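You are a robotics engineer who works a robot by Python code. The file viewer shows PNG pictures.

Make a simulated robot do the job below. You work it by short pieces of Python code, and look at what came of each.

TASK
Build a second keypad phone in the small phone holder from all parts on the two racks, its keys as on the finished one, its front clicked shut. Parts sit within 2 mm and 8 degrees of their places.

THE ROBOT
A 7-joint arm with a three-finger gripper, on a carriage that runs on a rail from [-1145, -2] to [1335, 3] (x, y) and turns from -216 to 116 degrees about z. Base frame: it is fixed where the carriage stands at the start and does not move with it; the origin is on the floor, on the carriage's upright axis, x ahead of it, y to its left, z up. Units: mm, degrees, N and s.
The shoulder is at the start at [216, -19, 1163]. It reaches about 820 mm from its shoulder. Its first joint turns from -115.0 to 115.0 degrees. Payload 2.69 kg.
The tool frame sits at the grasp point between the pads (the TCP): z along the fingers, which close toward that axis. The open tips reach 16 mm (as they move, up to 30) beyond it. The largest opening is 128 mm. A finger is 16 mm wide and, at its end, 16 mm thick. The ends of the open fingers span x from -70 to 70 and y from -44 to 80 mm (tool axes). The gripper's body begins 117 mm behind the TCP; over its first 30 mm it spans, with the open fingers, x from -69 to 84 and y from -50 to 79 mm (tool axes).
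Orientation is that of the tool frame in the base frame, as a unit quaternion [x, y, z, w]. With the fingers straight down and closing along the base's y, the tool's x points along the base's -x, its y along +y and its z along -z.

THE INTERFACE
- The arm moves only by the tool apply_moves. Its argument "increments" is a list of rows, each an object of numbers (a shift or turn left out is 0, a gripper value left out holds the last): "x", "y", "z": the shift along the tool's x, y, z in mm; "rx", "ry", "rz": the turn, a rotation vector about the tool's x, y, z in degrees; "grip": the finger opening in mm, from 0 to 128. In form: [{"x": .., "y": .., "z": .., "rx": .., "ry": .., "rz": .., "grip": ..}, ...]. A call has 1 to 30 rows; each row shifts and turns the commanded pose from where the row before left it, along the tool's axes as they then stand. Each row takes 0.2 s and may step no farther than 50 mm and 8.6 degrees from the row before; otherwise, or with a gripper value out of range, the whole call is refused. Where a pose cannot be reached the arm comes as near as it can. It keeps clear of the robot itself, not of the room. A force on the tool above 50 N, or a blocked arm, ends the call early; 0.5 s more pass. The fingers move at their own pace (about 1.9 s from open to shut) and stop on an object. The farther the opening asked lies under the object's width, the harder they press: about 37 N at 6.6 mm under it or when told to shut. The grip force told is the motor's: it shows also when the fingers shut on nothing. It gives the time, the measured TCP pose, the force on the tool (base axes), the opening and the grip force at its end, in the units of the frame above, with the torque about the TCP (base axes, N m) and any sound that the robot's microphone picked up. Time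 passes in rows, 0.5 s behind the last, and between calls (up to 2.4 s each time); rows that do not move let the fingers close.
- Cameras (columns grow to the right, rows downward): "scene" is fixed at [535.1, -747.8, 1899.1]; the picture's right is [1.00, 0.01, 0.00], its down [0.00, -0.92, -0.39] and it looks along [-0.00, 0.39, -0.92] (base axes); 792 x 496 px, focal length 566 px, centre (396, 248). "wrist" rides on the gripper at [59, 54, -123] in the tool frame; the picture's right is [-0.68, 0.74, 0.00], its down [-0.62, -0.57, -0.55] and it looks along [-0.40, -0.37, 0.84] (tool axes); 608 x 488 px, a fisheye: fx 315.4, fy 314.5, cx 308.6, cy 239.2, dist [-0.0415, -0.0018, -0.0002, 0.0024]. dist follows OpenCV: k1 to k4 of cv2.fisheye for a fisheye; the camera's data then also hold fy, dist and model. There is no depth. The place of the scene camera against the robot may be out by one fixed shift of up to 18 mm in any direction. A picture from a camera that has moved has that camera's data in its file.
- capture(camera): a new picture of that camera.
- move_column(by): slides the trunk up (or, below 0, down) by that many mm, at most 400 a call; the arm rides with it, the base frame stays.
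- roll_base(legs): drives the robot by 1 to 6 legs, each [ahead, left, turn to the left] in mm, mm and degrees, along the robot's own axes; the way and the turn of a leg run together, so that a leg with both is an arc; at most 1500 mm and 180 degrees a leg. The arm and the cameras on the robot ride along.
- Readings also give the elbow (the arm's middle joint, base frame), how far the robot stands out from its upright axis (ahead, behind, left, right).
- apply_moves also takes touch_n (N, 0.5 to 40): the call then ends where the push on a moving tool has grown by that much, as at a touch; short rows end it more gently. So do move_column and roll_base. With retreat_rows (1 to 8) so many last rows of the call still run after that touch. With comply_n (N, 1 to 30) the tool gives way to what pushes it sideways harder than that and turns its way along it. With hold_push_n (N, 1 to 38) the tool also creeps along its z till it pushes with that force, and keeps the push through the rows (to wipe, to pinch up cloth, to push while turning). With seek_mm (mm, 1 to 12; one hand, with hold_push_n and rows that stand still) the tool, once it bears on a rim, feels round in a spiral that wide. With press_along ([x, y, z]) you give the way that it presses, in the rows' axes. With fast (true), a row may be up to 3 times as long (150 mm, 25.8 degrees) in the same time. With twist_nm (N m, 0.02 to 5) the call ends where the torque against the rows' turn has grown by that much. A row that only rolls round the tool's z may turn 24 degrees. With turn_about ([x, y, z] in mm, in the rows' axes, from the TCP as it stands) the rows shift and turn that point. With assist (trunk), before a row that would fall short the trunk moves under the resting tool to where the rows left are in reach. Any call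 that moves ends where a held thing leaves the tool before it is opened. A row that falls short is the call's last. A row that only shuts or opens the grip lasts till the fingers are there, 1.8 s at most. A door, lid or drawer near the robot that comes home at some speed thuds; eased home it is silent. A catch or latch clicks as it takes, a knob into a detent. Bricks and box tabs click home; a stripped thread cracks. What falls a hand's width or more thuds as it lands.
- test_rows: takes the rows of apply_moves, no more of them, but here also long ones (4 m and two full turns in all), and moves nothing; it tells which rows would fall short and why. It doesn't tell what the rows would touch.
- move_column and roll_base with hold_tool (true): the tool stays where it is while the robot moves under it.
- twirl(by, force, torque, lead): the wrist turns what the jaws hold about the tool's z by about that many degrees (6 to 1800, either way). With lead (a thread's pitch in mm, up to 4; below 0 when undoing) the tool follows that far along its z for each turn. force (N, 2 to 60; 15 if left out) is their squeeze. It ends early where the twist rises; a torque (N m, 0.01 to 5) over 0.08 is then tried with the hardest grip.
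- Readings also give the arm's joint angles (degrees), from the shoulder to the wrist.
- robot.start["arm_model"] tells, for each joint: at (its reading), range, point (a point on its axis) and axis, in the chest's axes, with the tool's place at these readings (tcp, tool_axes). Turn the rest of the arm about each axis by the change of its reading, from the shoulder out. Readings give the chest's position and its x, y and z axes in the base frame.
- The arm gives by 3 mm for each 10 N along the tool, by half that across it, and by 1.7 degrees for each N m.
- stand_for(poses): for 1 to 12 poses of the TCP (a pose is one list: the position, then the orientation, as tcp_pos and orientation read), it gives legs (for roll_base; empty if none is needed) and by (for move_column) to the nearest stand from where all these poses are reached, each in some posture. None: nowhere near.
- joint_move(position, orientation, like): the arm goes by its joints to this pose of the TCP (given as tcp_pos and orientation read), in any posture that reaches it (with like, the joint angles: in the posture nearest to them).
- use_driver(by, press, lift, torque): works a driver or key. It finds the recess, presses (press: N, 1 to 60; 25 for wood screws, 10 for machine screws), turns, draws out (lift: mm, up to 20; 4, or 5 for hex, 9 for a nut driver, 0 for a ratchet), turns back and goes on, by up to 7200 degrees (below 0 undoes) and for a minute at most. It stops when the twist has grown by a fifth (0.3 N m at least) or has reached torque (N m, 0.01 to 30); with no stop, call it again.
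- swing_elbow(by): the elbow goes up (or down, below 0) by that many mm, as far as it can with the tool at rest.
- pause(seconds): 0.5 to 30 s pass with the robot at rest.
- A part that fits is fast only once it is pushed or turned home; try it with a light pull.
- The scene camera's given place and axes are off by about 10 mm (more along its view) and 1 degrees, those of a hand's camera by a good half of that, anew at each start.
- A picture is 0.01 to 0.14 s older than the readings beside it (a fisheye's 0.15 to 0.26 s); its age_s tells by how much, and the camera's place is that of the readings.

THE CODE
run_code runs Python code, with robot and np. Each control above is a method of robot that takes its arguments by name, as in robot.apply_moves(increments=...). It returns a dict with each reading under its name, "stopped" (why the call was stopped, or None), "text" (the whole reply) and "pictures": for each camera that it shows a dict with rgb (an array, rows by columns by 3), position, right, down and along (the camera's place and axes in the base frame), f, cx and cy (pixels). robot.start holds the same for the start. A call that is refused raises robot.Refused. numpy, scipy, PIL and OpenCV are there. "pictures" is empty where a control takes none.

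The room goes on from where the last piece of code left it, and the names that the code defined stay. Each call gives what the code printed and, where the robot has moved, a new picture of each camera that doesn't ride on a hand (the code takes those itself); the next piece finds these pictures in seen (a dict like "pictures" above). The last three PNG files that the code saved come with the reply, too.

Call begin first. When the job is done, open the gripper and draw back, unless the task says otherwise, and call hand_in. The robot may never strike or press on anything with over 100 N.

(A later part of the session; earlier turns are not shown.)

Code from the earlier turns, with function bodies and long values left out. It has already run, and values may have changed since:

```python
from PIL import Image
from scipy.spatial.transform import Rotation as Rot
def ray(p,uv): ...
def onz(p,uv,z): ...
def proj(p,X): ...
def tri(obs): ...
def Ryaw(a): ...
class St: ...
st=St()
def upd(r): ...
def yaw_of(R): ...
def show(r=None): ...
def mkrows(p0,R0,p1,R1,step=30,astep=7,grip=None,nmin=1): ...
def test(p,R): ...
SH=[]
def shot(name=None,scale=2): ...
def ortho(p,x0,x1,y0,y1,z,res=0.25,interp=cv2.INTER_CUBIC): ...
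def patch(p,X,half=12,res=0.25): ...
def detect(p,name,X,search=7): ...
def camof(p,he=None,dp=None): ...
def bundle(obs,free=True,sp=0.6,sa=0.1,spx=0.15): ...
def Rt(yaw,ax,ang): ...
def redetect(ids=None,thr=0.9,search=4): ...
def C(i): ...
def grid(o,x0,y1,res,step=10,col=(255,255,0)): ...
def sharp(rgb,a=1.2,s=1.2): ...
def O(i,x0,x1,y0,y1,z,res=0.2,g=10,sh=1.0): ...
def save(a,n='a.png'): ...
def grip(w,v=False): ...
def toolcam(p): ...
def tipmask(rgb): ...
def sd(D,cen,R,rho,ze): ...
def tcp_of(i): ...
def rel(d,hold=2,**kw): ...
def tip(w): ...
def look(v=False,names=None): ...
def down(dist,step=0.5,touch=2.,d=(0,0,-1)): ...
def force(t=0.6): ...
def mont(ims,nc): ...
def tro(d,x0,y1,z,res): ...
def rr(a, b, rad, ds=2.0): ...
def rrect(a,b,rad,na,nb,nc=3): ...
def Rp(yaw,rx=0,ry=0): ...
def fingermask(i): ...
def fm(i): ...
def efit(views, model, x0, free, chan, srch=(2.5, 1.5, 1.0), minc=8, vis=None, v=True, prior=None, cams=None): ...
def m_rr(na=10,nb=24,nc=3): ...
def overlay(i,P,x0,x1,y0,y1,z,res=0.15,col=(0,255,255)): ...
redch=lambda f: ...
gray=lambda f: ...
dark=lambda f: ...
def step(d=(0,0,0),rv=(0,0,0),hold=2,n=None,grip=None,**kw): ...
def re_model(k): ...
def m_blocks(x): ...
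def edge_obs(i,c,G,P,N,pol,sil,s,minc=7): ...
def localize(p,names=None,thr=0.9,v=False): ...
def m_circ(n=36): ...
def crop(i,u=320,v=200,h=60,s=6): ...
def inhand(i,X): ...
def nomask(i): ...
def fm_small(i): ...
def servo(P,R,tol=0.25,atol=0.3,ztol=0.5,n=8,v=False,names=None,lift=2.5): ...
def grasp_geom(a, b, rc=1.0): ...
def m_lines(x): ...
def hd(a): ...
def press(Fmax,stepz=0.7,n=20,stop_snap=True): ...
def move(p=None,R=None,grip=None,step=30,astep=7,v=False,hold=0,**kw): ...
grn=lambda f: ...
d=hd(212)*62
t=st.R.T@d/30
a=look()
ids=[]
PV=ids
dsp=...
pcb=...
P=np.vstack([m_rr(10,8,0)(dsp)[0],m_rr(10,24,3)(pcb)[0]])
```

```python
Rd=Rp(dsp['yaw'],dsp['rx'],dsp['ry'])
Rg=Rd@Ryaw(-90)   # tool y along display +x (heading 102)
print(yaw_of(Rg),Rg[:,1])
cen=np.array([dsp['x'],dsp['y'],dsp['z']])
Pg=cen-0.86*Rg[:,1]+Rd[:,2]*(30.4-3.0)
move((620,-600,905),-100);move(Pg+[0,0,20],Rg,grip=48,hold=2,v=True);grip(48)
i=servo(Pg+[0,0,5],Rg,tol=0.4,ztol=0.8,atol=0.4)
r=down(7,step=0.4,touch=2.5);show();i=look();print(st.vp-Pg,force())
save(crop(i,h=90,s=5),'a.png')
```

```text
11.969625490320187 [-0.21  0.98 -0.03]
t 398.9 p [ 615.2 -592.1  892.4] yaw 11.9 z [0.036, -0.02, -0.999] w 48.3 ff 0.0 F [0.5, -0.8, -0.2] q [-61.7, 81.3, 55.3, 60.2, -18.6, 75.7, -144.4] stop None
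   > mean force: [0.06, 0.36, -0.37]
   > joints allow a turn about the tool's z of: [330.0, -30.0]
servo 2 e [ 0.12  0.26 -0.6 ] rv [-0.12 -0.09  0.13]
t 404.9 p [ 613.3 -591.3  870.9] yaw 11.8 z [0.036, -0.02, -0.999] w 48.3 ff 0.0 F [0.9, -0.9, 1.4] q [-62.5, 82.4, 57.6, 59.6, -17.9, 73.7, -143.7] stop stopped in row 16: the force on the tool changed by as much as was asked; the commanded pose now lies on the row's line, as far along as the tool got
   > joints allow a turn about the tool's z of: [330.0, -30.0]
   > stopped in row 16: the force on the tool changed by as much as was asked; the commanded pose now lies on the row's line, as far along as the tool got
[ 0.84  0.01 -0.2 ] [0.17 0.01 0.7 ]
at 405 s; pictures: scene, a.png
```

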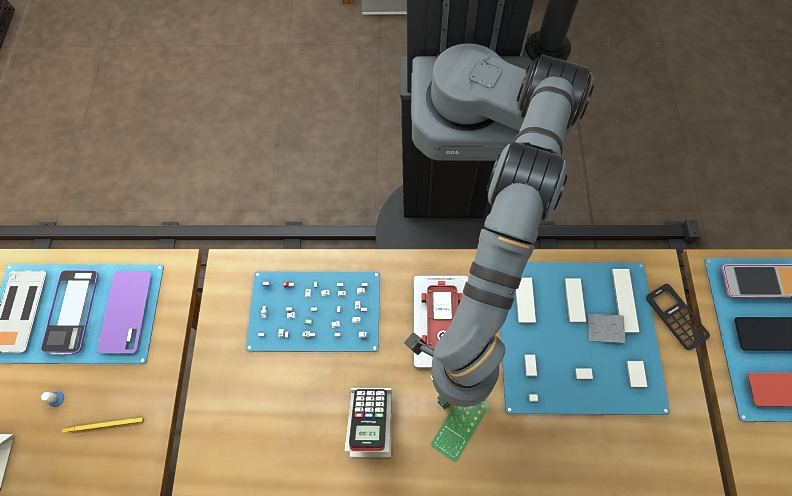

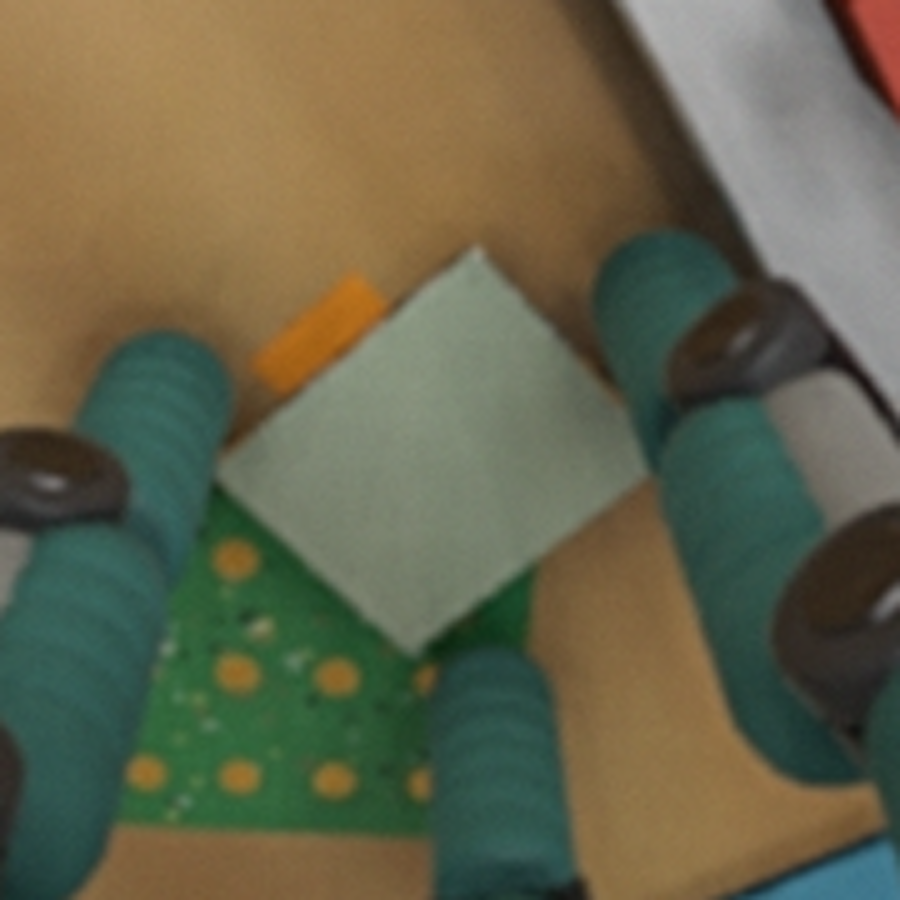

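```python
grip(39,v=True);i=look();print(force())
step((0,0,8),n=4);show();i2=look()
blue=lambda f:f[...,2]
def fit_held(i,base,off,yawoff,model,chan,free=('x','y','yaw'),**kw):
    P,R=tcp_of(i);X=P+R@np.array(off);Ro=R@Ryaw(0).T@Rp(yawoff)
    y=np.degrees(np.arctan2(Ro[1,0],Ro[0,0]));rv=Rot.from_matrix(Rp(y).T@Ro).as_rotvec(degrees=True)
    f=efit([i],model,dict(base,x=X[0],y=X[1],z=X[2],yaw=y,rx=rv[0],ry=rv[1]),list(free),chan,**kw)
    o=inhand(i,[f['x'],f['y'],f['z']]);yo=(f['yaw']-yaw_of(R)+180)%360-180
    print(' in hand',o,'yawoff %.2f'%yo);return f,o,yo
for j in (i,i2): f,o,yo=fit_held(j,dsp,(0,0.86,27.2),90,m_rr(10,8,0),blue)
f,o,yo=fit_held(i2,dsp,(0,0.86,27.2),90,m_rr(10,8,0),blue,free=('x','y','z','yaw'))
save(np.hstack([crop(i,h=90,s=4),crop(i2,h=90,s=4)]),'a.png')
```

```text
t 406.3 p [ 613.8 -591.3  871. ] yaw 11.8 z [0.038, -0.02, -0.999] w 40.6 ff 9.6 F [-0.2, -0.8, 0.3] q [-62.6, 82.4, 57.5, 59.6, -17.9, 73.6, -143.7] stop None
   > mean force: [0.12, -0.05, 0.1]
   > joints allow a turn about the tool's z of: [330.0, -30.0]
[-0.12  0.17 -0.04]
t 408.3 p [ 614.4 -592.6  878. ] yaw 11.8 z [0.038, -0.02, -0.999] w 40.6 ff 9.0 F [-0.6, 0.2, 0.0] q [-62.2, 81.9, 56.5, 59.8, -18.2, 74.6, -143.9] stop None
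   > mean force: [0.15, -0.11, 0.05]
   > joints allow a turn about the tool's z of: [330.0, -30.0]
{'x': 615.42, 'y': -591.87, 'z': 844.23, 'yaw': 101.58, 'a': 40.31, 'b': 34.25, 'r': 1.5, 'rx': -2.02, 'ry': 1.62, '_n': 18.0, '_mad': 0.07}
 in hand [ 0.17  0.86 27.19] yawoff 89.82
{'x': 615.19, 'y': -592.09, 'z': 852.19, 'yaw': 101.56, 'a': 40.31, 'b': 34.25, 'r': 1.5, 'rx': -1.96, 'ry': 1.61, '_n': 18.0, '_mad': 0.04}
 in hand [ 0.35  0.81 27.19] yawoff 89.73
{'x': 615.21, 'y': -592.1, 'z': 852.16, 'yaw': 101.55, 'a': 40.31, 'b': 34.25, 'r': 1.5, 'rx': -1.96, 'ry': 1.61, '_n': 18.0, '_mad': 0.04}
 in hand [ 0.34  0.8  27.22] yawoff 89.73
at 408 s; pictures: scene, a.png
```

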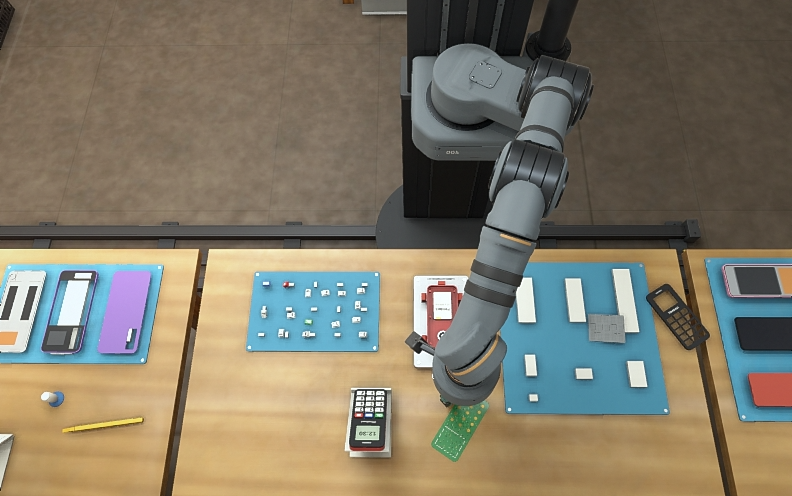

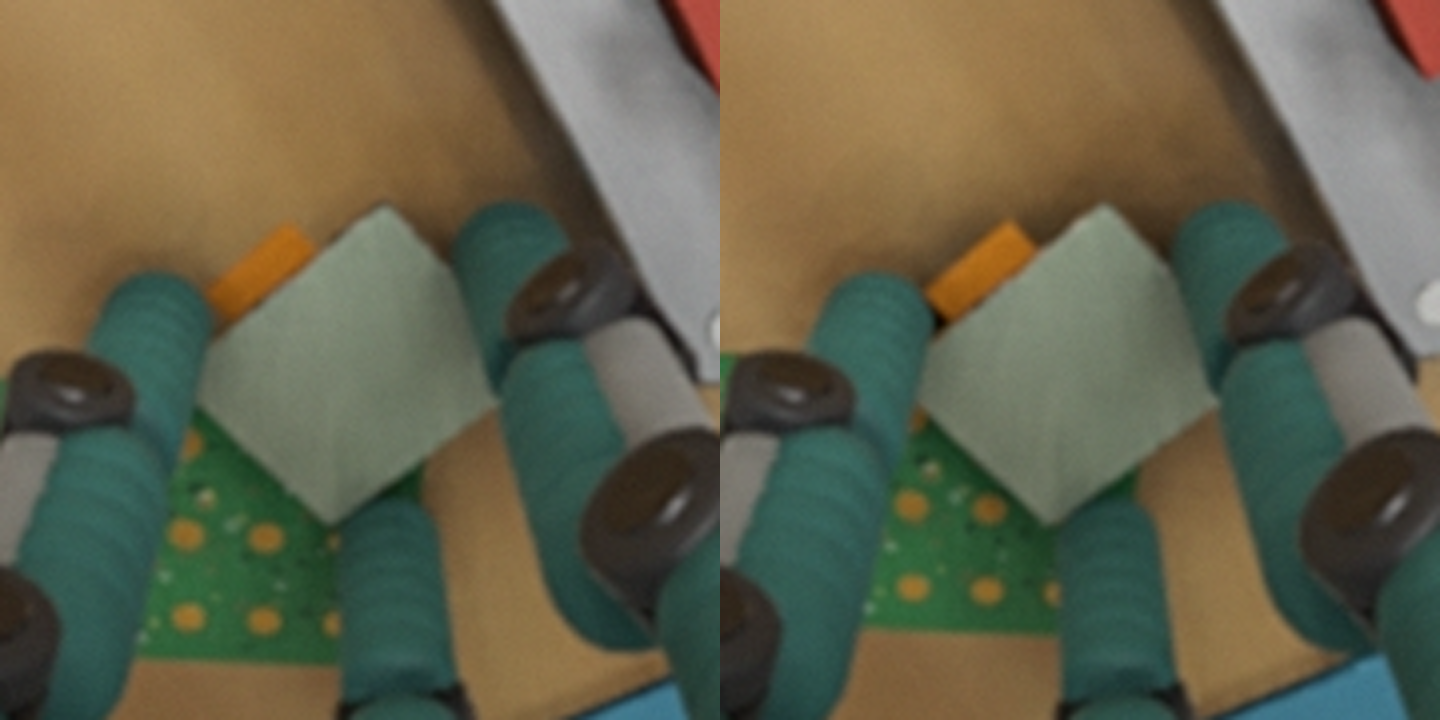

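```python
DO=np.array([0.34,0.8,27.2])
step((0,0,25),n=3)
T=np.array([841.2,-559.9,855.7])-Ryaw(-90)@DO
move(T+[0,0,20],-90,step=20,astep=6,hold=2)
i=servo(T+[0,0,3],-90,tol=0.6,ztol=0.8,atol=0.6)
r=down(5,step=0.4,touch=2.5);show();i=look();print(st.vp-T,force())
grip(50);step((0,0,20),n=3);grip(100);a=look()
dsp=efit([a],m_rr(10,8,0),dict(dsp,x=841.2,y=-559.9,z=855.7,yaw=0,rx=0,ry=0),['x','y','z','yaw'],blue)
move((640,-640,905),-60,hold=3);b=look()
move((620,-640,900),-150,hold=3);c=look()
red_=lambda f:-f[...,0]
pcb=efit([b,c],m_rr(10,24,3),dict(pcb,rx=0,ry=0),['x','y','z','yaw'],red_,minc=5,srch=(3,2,1))
save(np.hstack([overlay(j,m_rr(10,24,3)(pcb)[0],555,675,-715,-580,841.5,0.15) for j in (b,c)]),'a.png')
print(grasp_geom(54,120))
```

```text
servo 1 e [ 0.13 -0.29  0.06] rv [-0.06  0.03 -0.32]
t 416.8 p [ 840.6 -558.5  882.8] yaw -89.7 z [-0.003, 0.006, -1.0] w 40.6 ff 8.9 F [0.5, 0.0, 1.5] q [-86.2, 79.8, 58.5, 52.5, -23.6, 82.1, -17.8] stop stopped in row 10: the force on the tool changed by as much as was asked; the commanded pose now lies on the row's line, as far along as the tool got
   > joints allow a turn about the tool's z of: [200.0, -160.0]
   > stopped in row 10: the force on the tool changed by as much as was asked; the commanded pose now lies on the row's line, as far along as the tool got
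[ 0.27  1.14 -0.33] [-0.03 -0.12  0.85]
{'x': 841.22, 'y': -558.6, 'z': 854.91, 'yaw': 0.53, 'a': 40.31, 'b': 34.25, 'r': 1.5, 'rx': 0.0, 'ry': 0.0, '_n': 33.0, '_mad': 0.09}
{'x': 615.54, 'y': -649.49, 'z': 841.2, 'yaw': -32.98, 'a': 53.86, 'b': 120.1, 'r': 7.7, 'rx': 0.0, 'ry': 0.0, '_n': 151.0, '_mad': 0.1}
(np.float64(77.319999999971), np.float64(11.659999999985502), np.float64(0.0))
at 426 s; pictures: scene, a.png
```

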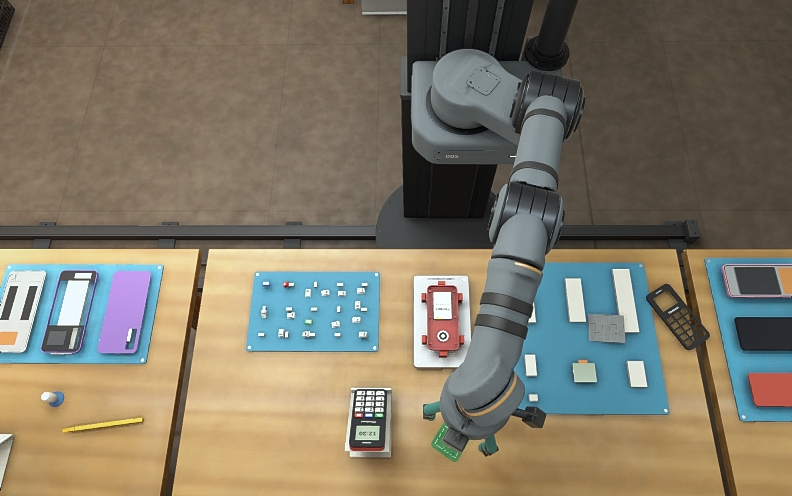

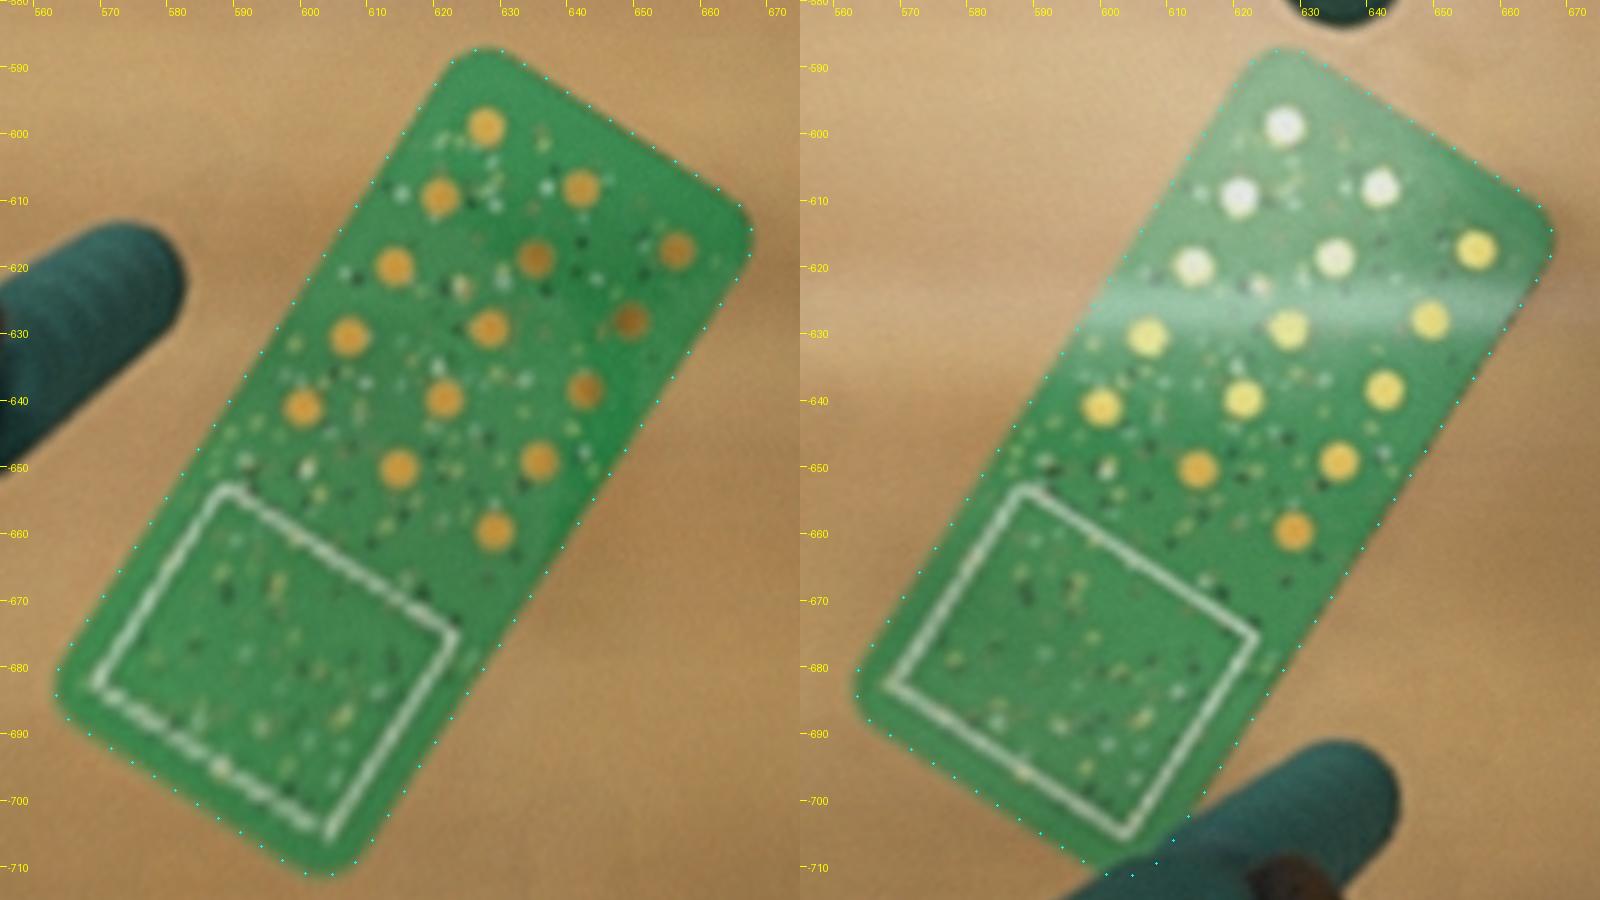

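```python
def m_pads(x):
    P=[];N=[]
    t=np.arange(8)*np.pi/4;n=np.c_[np.cos(t),np.sin(t),0*t]
    for r_ in range(5):
        for c_ in (-1,0,1):
            P.append(n*x['pr']+[c_*x['px']+x['ox'],x['oy']+(r_-2)*x['py'],0]);N.append(n)
    R=Rp(x['yaw'],x.get('rx',0),x.get('ry',0));return np.vstack(P)@R.T+[x['x'],x['y'],x['z']],np.vstack(N)@R.T
PV=[170,171,172,b,c]
redc=lambda f:f[...,0]
pads=efit([b,c,171],m_pads,dict(pcb,pr=2.8,px=17,py=12.4,ox=0,oy=24),['pr','px','py','ox','oy','z','yaw'],redc,srch=(1.5,1))
def m_out(x):
    P,N=rrect(x['oa'],x['ob'],1.5,10,8,0);P=P+[x['dx'],x['dy'],0]
    R=Rp(x['yaw'],x.get('rx',0),x.get('ry',0));return P@R.T+[x['x'],x['y'],x['z']],N@R.T
outl=efit([b,c,171],m_out,dict(pads,oa=42.5,ob=36.5,dx=0,dy=-35.5),['oa','ob','dx','dy'],gray,srch=(1.5,1))
pcb2=efit(PV,m_rr(10,24,3),dict(pcb),['x','y','z','yaw','a','b','r'],dark,minc=3,srch=(1.5,1))
h1=-32.98;psi=h1-90
Pg=np.array([pcb['x'],pcb['y'],0])-11.2*hd(h1)
move((Pg[0],Pg[1],890),psi,grip=82,hold=2);grip(82)
i=servo((Pg[0],Pg[1],873),psi,tol=0.4,ztol=0.8,atol=0.3)
r=down(8,step=0.4,touch=2.5);show();i=look();print(st.vp,st.vp[2]-tip(st.w),st.vR[:,2]*57.3,force())
Image.fromarray(SH[i]['rgb']).resize((1216,976),Image.BICUBIC).save('a.png')
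```

```text
{'x': 615.54, 'y': -649.49, 'z': 841.66, 'yaw': -32.97, 'a': 53.86, 'b': 120.1, 'r': 7.7, 'rx': 0.0, 'ry': 0.0, '_n': 347.0, '_mad': 0.08, 'pr': 2.69, 'px': 17.04, 'py': 12.55, 'ox': -0.06, 'oy': 23.98}
{'x': 615.54, 'y': -649.49, 'z': 841.66, 'yaw': -32.97, 'a': 53.86, 'b': 120.1, 'r': 7.7, 'rx': 0.0, 'ry': 0.0, '_n': 103.0, '_mad': 0.07, 'pr': 2.69, 'px': 17.04, 'py': 12.55, 'ox': -0.06, 'oy': 23.98, 'oa': 43.56, 'ob': 37.71, 'dx': -0.08, 'dy': -35.31}
{'x': 615.51, 'y': -649.54, 'z': 840.96, 'yaw': -33.01, 'a': 54.01, 'b': 120.32, 'r': 7.69, 'rx': 0.0, 'ry': 0.0, '_n': 344.0, '_mad': 0.14}
servo 1 e [0.1  0.14 0.71] rv [-0.    0.15 -0.22]
t 432.4 p [ 605.1 -643.2  867.7] yaw -122.8 z [0.002, 0.001, -1.0] w 82.0 ff 0.0 F [0.0, -0.4, 0.0] q [-51.7, 68.4, 64.8, 41.3, -25.7, 87.9, -10.0] stop stopped in row 17: the force on the tool changed by as much as was asked; the commanded pose now lies on the row's line, as far along as the tool got
   > joints allow a turn about the tool's z of: [190.0, -170.0]
   > stopped in row 17: the force on the tool changed by as much as was asked; the commanded pose now lies on the row's line, as far along as the tool got
[ 606.19 -643.18  867.3 ] 839.5912710466982 [  0.17  -0.08 -57.3 ] [-0.17 -0.29  0.02]
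at 433 s; pictures: scene, a.png
```

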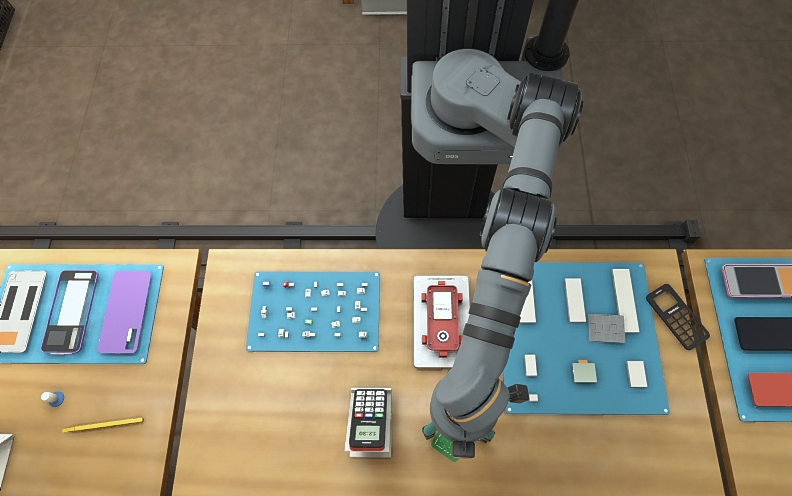

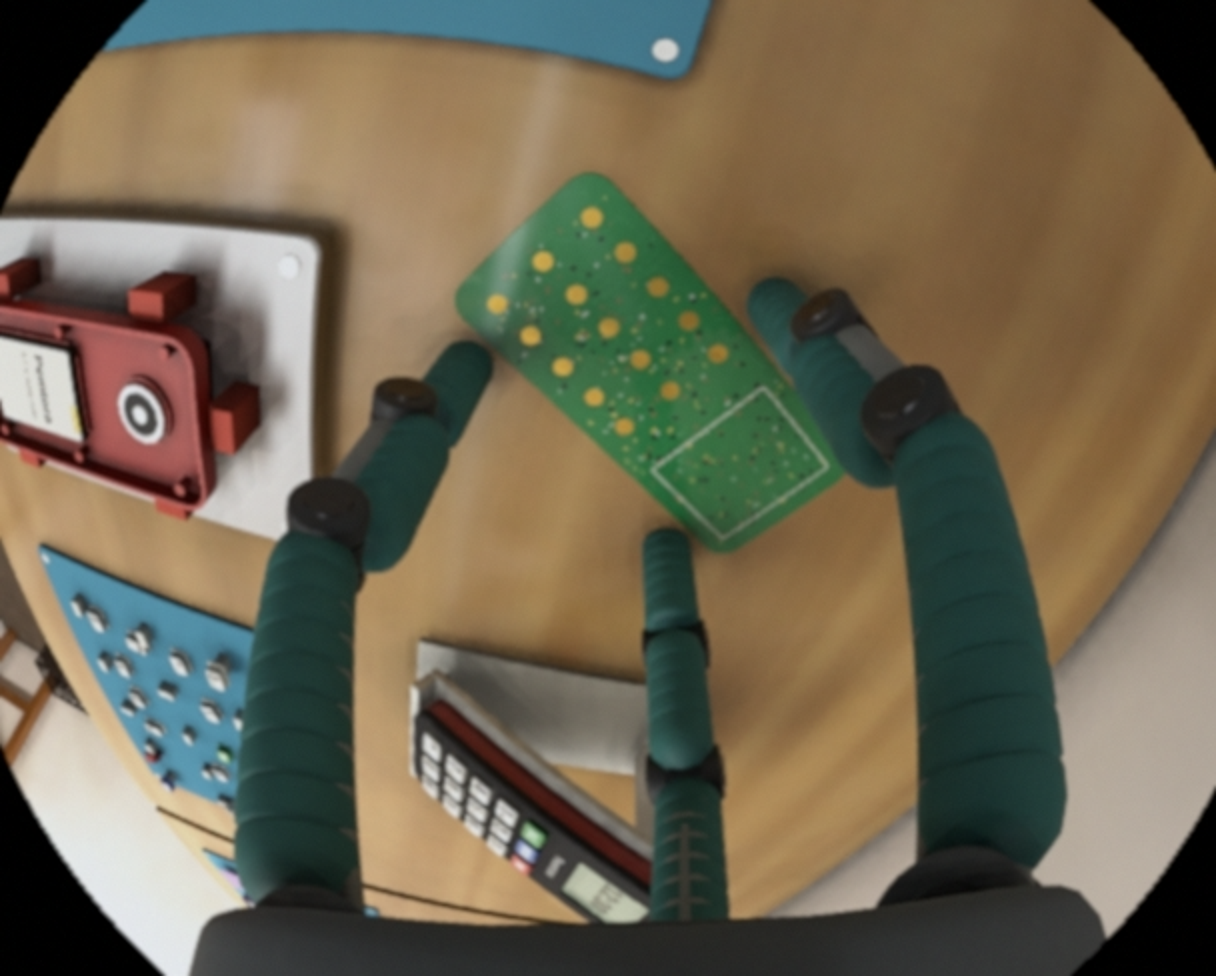

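```python
grip(73,v=True);i=look();print(st.vp,force())
f,o,yo=fit_held(i,pads,(0,11.2,st.vp[2]-841.66),90,m_pads,redc,free=('x','y','z','yaw','rx','ry'))
step((0,0,6),n=6);show();i2=look()
f,o2,yo=fit_held(i2,pads,o,90,m_pads,redc,free=('x','y','z','yaw','rx','ry'))
save(np.hstack([crop(i,h=130,s=3),crop(i2,h=130,s=3)]),'a.png')
```

```text
t 433.8 p [ 606.6 -642.6  868.5] yaw -123.3 z [-0.001, 0.002, -1.0] w 76.7 ff 17.3 F [-1.3, -0.5, 2.5] q [-51.7, 68.4, 64.7, 41.3, -25.8, 88.0, -9.5] stop None
   > mean force: [-0.49, 0.67, 0.97]
   > joints allow a turn about the tool's z of: [190.0, -170.0]
[ 605.74 -642.78  868.02] [-0.76 -0.08  2.77]
{'x': 615.11, 'y': -649.73, 'z': 841.0, 'yaw': -33.38, 'a': 53.86, 'b': 120.1, 'r': 7.7, 'rx': 0.2, 'ry': -0.01, '_n': 120.0, '_mad': 0.06, 'pr': 2.69, 'px': 17.04, 'py': 12.55, 'ox': -0.06, 'oy': 23.98}
 in hand [-0.63 11.6  27.03] yawoff 89.87
t 436.1 p [ 606.1 -644.1  872.7] yaw -123.3 z [-0.001, 0.002, -1.0] w 76.7 ff 16.5 F [-0.1, 1.0, 0.0] q [-51.3, 67.9, 64.1, 41.4, -26.0, 88.6, -9.6] stop None
   > mean force: [0.23, 0.05, -0.09]
   > joints allow a turn about the tool's z of: [190.0, -170.0]
{'x': 615.86, 'y': -650.34, 'z': 845.51, 'yaw': -33.4, 'a': 53.86, 'b': 120.1, 'r': 7.7, 'rx': 0.34, 'ry': 0.33, '_n': 120.0, '_mad': 0.05, 'pr': 2.69, 'px': 17.04, 'py': 12.55, 'ox': -0.06, 'oy': 23.98}
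 in hand [-0.65 11.47 27.19] yawoff 89.86
at 436 s; pictures: scene, a.png
```

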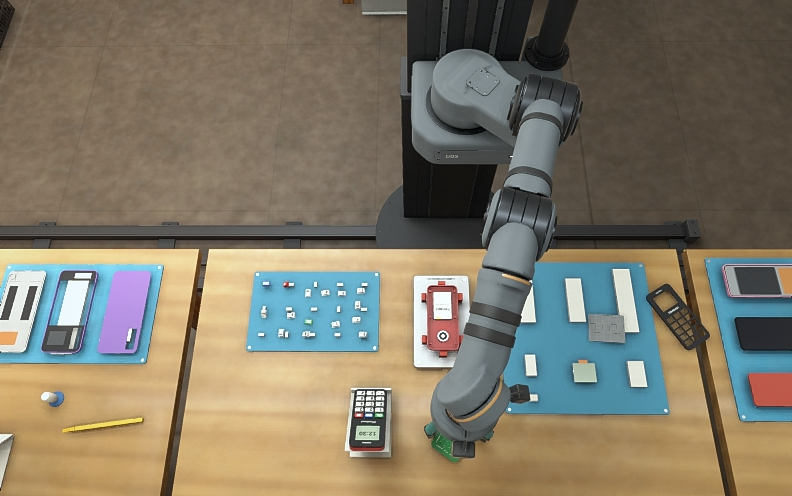

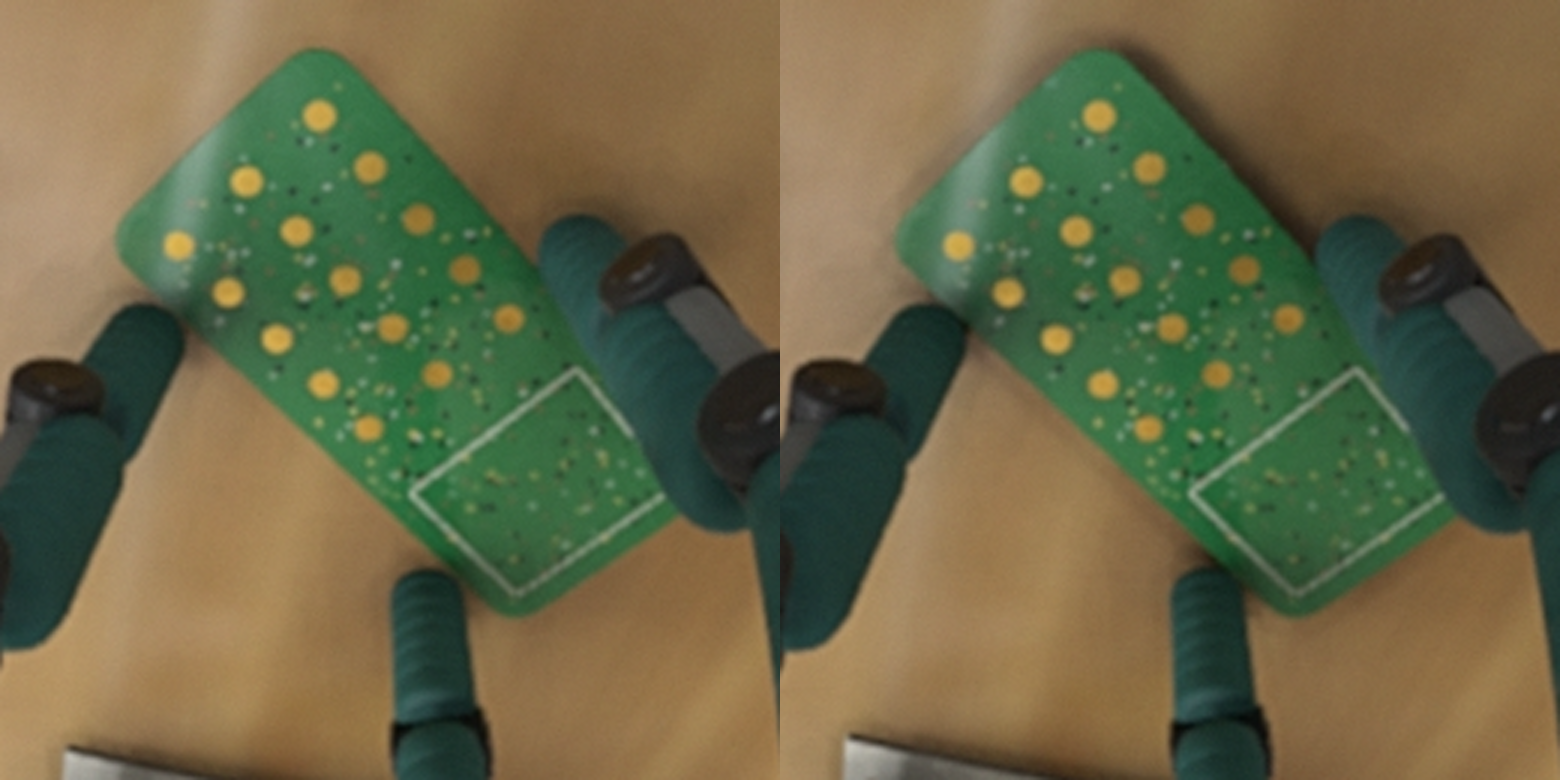

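```python
HC=np.array([585.95,-460.27]);HY=0.1
pads.update(px=17.,py=12.5,ox=0,oy=23.95)
step((0,0,40),n=5)
psi=HY-89.87
T=np.array([HC[0],HC[1],0])-Ryaw(psi)@o2
move((T[0],T[1],913),psi,step=15,astep=4,hold=2)
i=servo((T[0],T[1],904.5),psi,tol=0.3,ztol=0.8,atol=0.25,n=4)
f,o2,yo=fit_held(i,pads,o2,90,m_pads,redc,free=('x','y','z','yaw','rx','ry'))
g=efit([i],m_rr(10,24,3),dict(f,a=54,b=120),['x','y','yaw'],lambda f:f[...,1],srch=(1.5,1),minc=4)
print(st.vp,st.vR[:,2]*57.3)
save(overlay(i,m_rr(10,24,3)(f)[0],545,628,-535,-385,f['z'],0.15),'a.png')
```

```text
t 438.9 p [ 602.3 -625.7  914.3] yaw -119.7 z [0.001, -0.002, -1.0] w 73.3 ff 0.7 F [-0.1, -0.5, -0.5] q [-52.8, 70.5, 56.9, 46.8, -26.8, 90.8, -15.3] stop stopped in row 3: the held thing left the tool; the commanded pose is now the measured one
   > joints allow a turn about the tool's z of: [200.0, -170.0]
   > stopped in row 3: the held thing left the tool; the commanded pose is now the measured one
servo 3 e [-0.3   0.22 -0.56] rv [-0.16 -0.11  0.13]
{'x': 583.95, 'y': -458.09, 'z': 879.18, 'yaw': -2.28, 'a': 53.86, 'b': 120.1, 'r': 7.7, 'rx': 18.98, 'ry': 2.65, '_n': 21.0, '_mad': 0.13, 'pr': 2.69, 'px': 17.0, 'py': 12.5, 'ox': 0.0, 'oy': 23.95}
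 in hand [ 1.72  9.22 25.86] yawoff 87.61
{'x': 583.58, 'y': -459.24, 'z': 879.18, 'yaw': -1.66, 'a': 54.0, 'b': 120.0, 'r': 7.7, 'rx': 18.98, 'ry': 2.65, '_n': 13.0, '_mad': 0.28, 'pr': 2.69, 'px': 17.0, 'py': 12.5, 'ox': 0.0, 'oy': 23.95}
[ 574.78 -459.89  905.06] [ -0.11   0.16 -57.3 ]
at 443 s; pictures: scene, a.png
```

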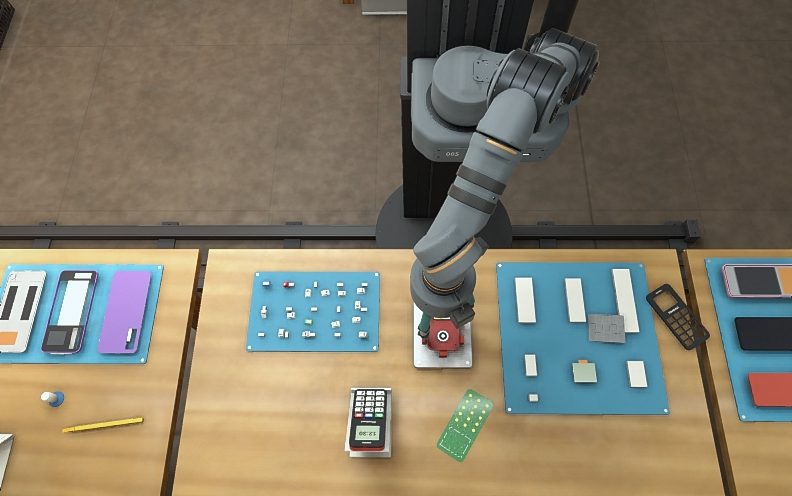

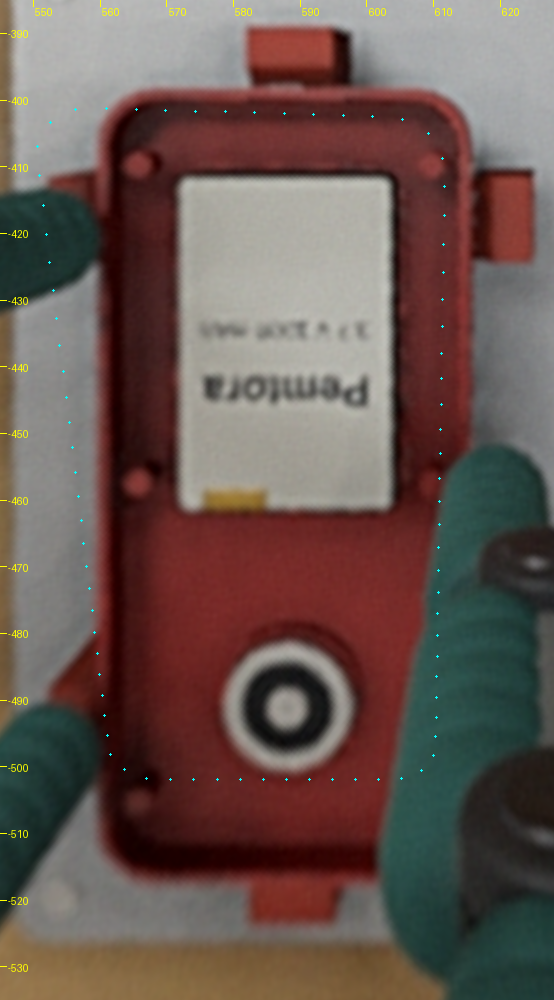

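```python
step((0,0,12),n=2);grip(110)
move((640,-630,908),-70,hold=3);b=look()
move((630,-630,900),-150,hold=3);c=look()
save(np.hstack([O(j,560,700,-720,-560,841.3,0.18) for j in (b,c)]),'a.png')
```

```text
at 450 s; pictures: scene, a.png
```

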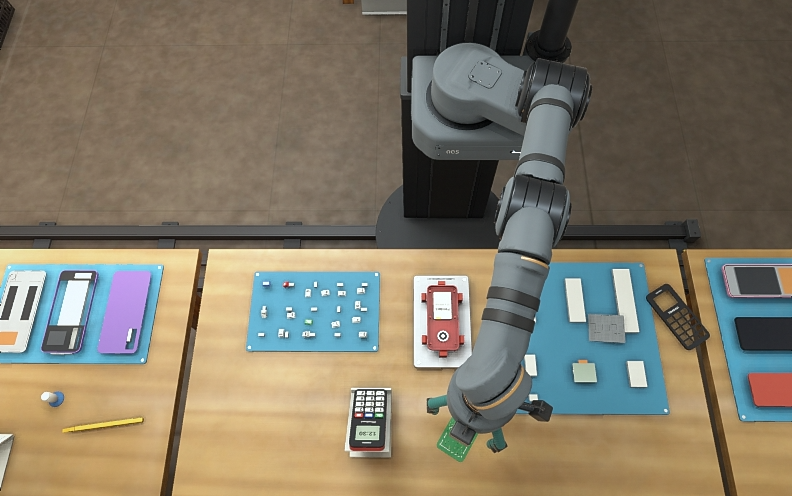

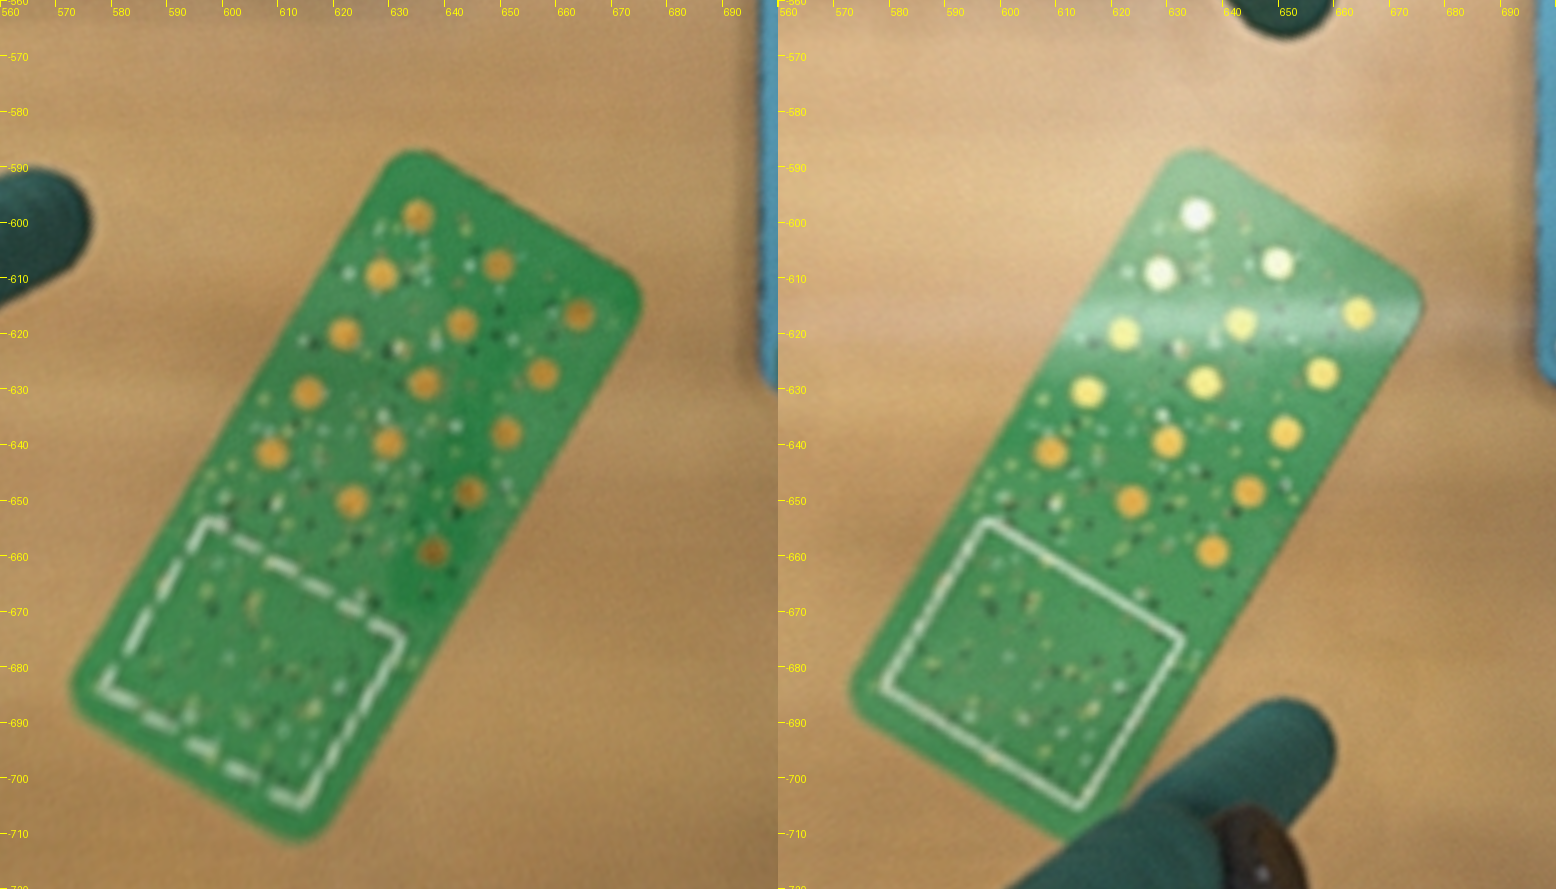

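```python
pp=efit([b,c],m_pads,dict(pads,x=624.3,y=-649.3,yaw=-31.5,z=841.4,rx=0,ry=0),['x','y','z','yaw'],redc,srch=(2.5,1.5,1))
def pcb_down(pp):
    h1=pp['yaw'];psi=h1-90
    Pg=np.array([pp['x'],pp['y'],0])-11.45*hd(h1)
    move((Pg[0],Pg[1],885),psi,grip=82,hold=2);grip(82)
    i=servo((Pg[0],Pg[1],872),psi,tol=0.4,ztol=0.8,atol=0.3)
    r=down(8,step=0.4,touch=2.5);i=look();print(st.vp,st.vp[2]-tip(st.w),st.vR[:,2]*57.3,force())
    return Pg,psi
Pg,psi=pcb_down(pp)
step((0,0,-1.2),n=2);print(force())
grip(75,v=True);i=look();print(st.vp,force())
f,o,yo=fit_held(i,pads,(0,11.4,27),90,m_pads,redc,free=('x','y','z','yaw','rx','ry'),v=False)
def tilt_in_hand(i,f):
    P,R=tcp_of(i);n=R.T@Rp(f['yaw'],f['rx'],f['ry'])[:,2];return -n[:2]*57.3
print(tilt_in_hand(i,f))
step((0,0,5.5),n=3);show()
for k in range(6):
    i2=look();f,o2,yo=fit_held(i2,pads,o,90,m_pads,redc,free=('x','y','z','yaw','rx','ry'),v=False);print('  t',st.r['time'],st.w,st.r['finger_force'],'z',f['z'],tilt_in_hand(i2,f))
    upd(robot.pause(seconds=1.5))
    if st.r['finger_force']<2: break
show()
```

```text
{'x': 624.31, 'y': -649.41, 'z': 841.46, 'yaw': -31.5, 'a': 53.86, 'b': 120.1, 'r': 7.7, 'rx': 0.0, 'ry': 0.0, '_n': 240.0, '_mad': 0.13, 'pr': 2.69, 'px': 17.0, 'py': 12.5, 'ox': 0.0, 'oy': 23.95}
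servo 1 e [-0.13 -0.   -0.42] rv [ 0.08 -0.18  0.11]
[ 615.37 -643.51  867.33] 839.7073200158725 [ -0.16   0.04 -57.3 ] [-0.27 -0.19  0.62]
[-0.22  0.35  3.7 ]
t 459.6 p [ 616.4 -643.   867.5] yaw -121.7 z [0.0, 0.0, -1.0] w 77.1 ff 9.2 F [0.7, 1.9, 4.3] q [-53.9, 69.7, 67.4, 39.3, -25.5, 87.1, -9.9] stop None
   > mean force: [0.04, 0.84, 5.21]
   > joints allow a turn about the tool's z of: [190.0, -170.0]
[ 615.62 -643.14  867.84] [-0.1   0.59  4.09]
 in hand [-1.36 11.7  26.6 ] yawoff 90.00
[ 0.19 -0.08]
t 461.3 p [ 616.1 -643.8  870.6] yaw -121.8 z [0.0, 0.0, -1.0] w 77.1 ff 8.7 F [0.3, 0.1, 0.3] q [-54.0, 69.8, 67.0, 39.6, -25.5, 87.3, -9.9] stop None
   > mean force: [-0.15, 0.01, 0.15]
   > joints allow a turn about the tool's z of: [190.0, -170.0]
 in hand [-1.35 11.62 26.63] yawoff 89.96
  t 461.3 77.1 8.7 z 843.6264498366595 [ 0.09 -0.28]
 in hand [-1.35 11.62 26.63] yawoff 89.98
  t 462.8 77.1 8.6 z 843.6585305931927 [-0.03 -0.33]
 in hand [-1.35 11.62 26.63] yawoff 89.99
  t 464.3 77.1 9.0 z 843.638917776655 [ 0.04 -0.06]
 in hand [-1.34 11.63 26.61] yawoff 89.97
  t 465.8 77.1 8.4 z 843.6205881959609 [ 0.15 -0.09]
 in hand [-1.32 11.65 26.58] yawoff 89.97
  t 467.3 77.1 8.7 z 843.6138336554587 [ 0.2  -0.18]
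 in hand [-1.36 11.6  26.66] yawoff 89.97
  t 468.8 77.1 8.2 z 843.575779742569 [ 0.06 -0.19]
t 470.3 p [ 616.1 -643.8  870.5] yaw -121.8 z [0.0, 0.0, -1.0] w 77.1 ff 9.0 F [0.3, -0.4, -0.7] q [-53.9, 69.8, 67.0, 39.5, -25.5, 87.3, -9.9] stop None
   > mean force: [-0.19, -0.08, -0.06]
at 470 s; pictures: scene
```

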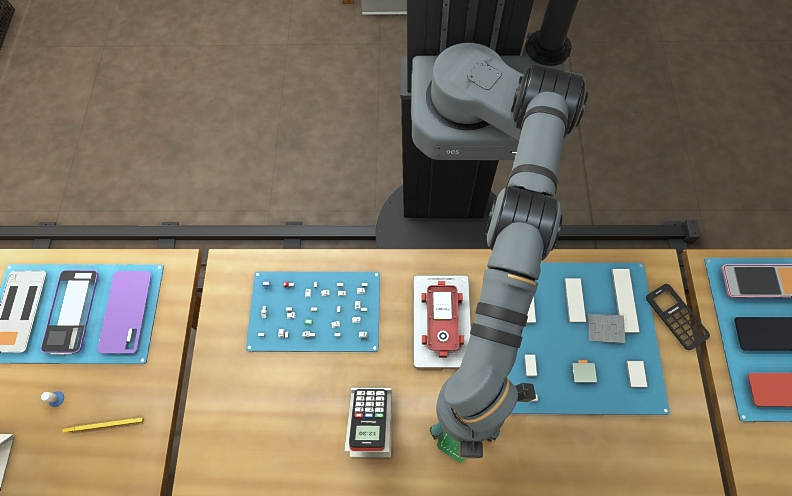

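```python
class Halt(Exception): pass
def chk(r=None):
    r=r or st.r
    if r['stopped']: show(r);raise Halt(r['stopped'])
def held_pcb():
    i=look();f,o2,yo=fit_held(i,pads,o,90,m_pads,redc,free=('x','y','z','yaw','rx','ry'),v=False);print('  t',st.r['time'],st.w,st.r['finger_force'],tilt_in_hand(i,f),f['_n'])
    return i,f,o2,yo
psi=HY-89.97
move((590,-620,st.vp[2]+0.5),psi,step=10,astep=4,hold=2);chk()
i,f,o2,yo=held_pcb()
if abs(o2[2]-26.62)<0.12:
    step((0,0,38),n=8);chk()
    i,f,o2,yo=held_pcb()
    T=np.array([HC[0],HC[1],0])-Ryaw(psi)@o2
    move((T[0],T[1],909),psi,step=8,astep=4,hold=2);chk()
    i,f,o2,yo=held_pcb();print(f,st.vp)
    save(overlay(i,m_rr(10,24,3)(f)[0],545,628,-535,-385,f['z'],0.15),'a.png')
```

```text
in hand [-1.31 11.65 26.64] yawoff 89.96
  t 472.4 77.1 8.2 [ 0.23 -0.17] 120
 in hand [-1.31 11.64 26.63] yawoff 89.94
  t 474.5 77.1 9.1 [0.33 0.05] 120
 in hand [-1.32 11.64 26.54] yawoff 89.94
  t 479.2 77.1 8.3 [ 0.12 -0.08] 120
{'x': np.float64(582.9138174138806), 'y': np.float64(-458.95456682334697), 'z': np.float64(882.874335101759), 'yaw': np.float64(0.2282792449201064), 'a': np.float64(53.85843845624143), 'b': np.float64(120.09992312140241), 'r': np.float64(7.703423882469474), 'rx': np.float64(0.07579003756451594), 'ry': np.float64(0.06354912848896171), '_n': 120, '_mad': 0.06848322410303709, 'pr': np.float64(2.69021152348026), 'px': 17.0, 'py': 12.5, 'ox': 0, 'oy': 23.95} [ 571.26 -457.67  909.41]
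at 479 s; pictures: scene, a.png
```

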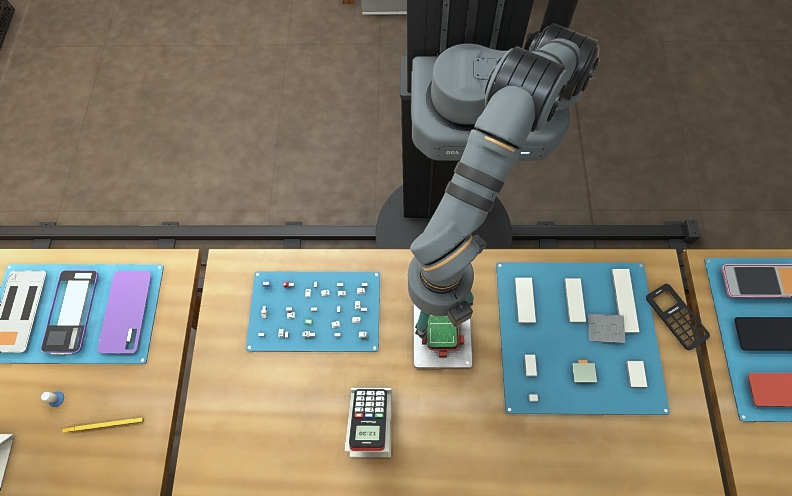

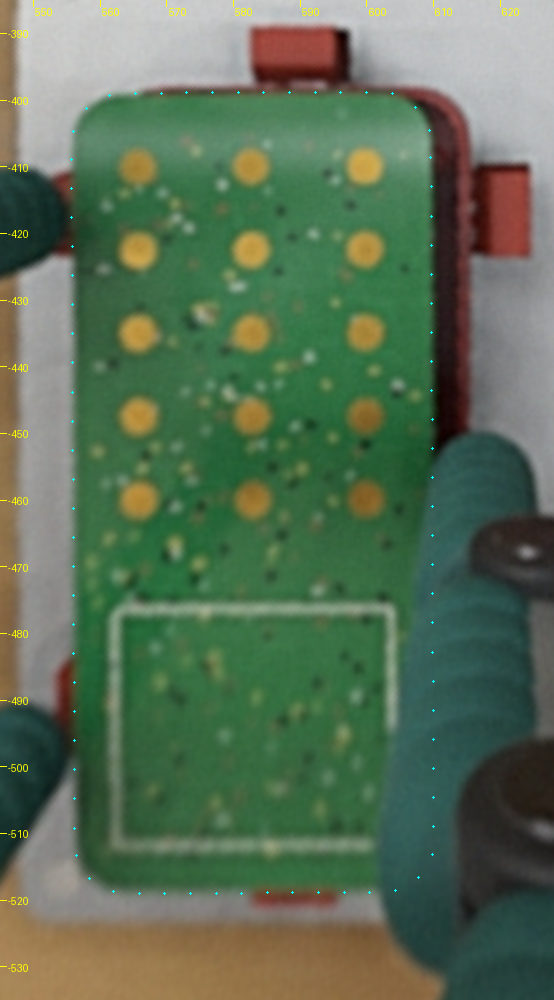

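```python
T=np.array([HC[0],HC[1],0])-Ryaw(psi)@np.array([-1.32,11.64,26.6])
i=servo((T[0],T[1],904),psi,tol=0.5,ztol=0.8,atol=0.2,n=4)
i=servo((T[0],T[1],901.7),psi,tol=0.2,ztol=0.5,atol=0.2,n=10,v=True)
i,f,o2,yo=held_pcb();print({k:round(float(f[k]),2) for k in('x','y','z','yaw')},force())
if np.hypot(f['x']-HC[0],f['y']-HC[1])<0.35 and abs(f['yaw']-HY)<0.25:
    grip(83,v=True)
    step((0,0,12),n=3);show();grip(110);a=look()
    move((590,-450,915),-170,hold=3);b=look()
    f=efit([a,b],m_pads,dict(pads,x=HC[0],y=HC[1],z=873,yaw=0.1,rx=0,ry=0),['x','y','z','yaw','rx','ry'],redc,srch=(2,1))
    save(mont([O(j,548,624,-530,-390,873,0.13) for j in (a,b)],2),'a.png')
```

```text
servo 2 e [ 0.36  0.04 -0.23] rv [-0.1  -0.02 -0.17]
  servo 212 [ 0.31  0.04 -2.57] [-0.08 -0.05 -0.17]
  servo 213 [-0.63  0.03 -0.3 ] [-0.08 -0.01 -0.16]
  servo 214 [-0.09  0.21  0.69] [-0.09  0.    0.34]
  servo 215 [-0.16 -0.66 -0.76] [-0.07 -0.02 -0.19]
  servo 216 [-0.09  0.88 -0.02] [-0.07 -0.05  0.37]
  servo 217 [-0.25 -0.28 -0.08] [-0.12 -0.02 -0.15]
  servo 218 [ 0.8  -0.22 -0.18] [-0.07 -0.02 -0.15]
  servo 219 [-0.49 -0.26 -0.13] [-0.12 -0.02 -0.14]
  servo 220 [-0.42  0.94 -0.19] [-0.1  -0.03  0.37]
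  servo 221 [ 0.57 -0.3  -0.15] [-0.12  0.01 -0.16]
servo 9 e [ 0.57 -0.3  -0.15] rv [-0.12  0.01 -0.16]
 in hand [-1.39 11.57 26.82] yawoff 89.98
  t 490.9 77.1 7.8 [-0.04 -0.16] 120
{'x': 585.33, 'y': -459.95, 'z': 875.07, 'yaw': 0.27} [ 0.31  0.1  -0.18]
at 492 s; pictures: scene
```

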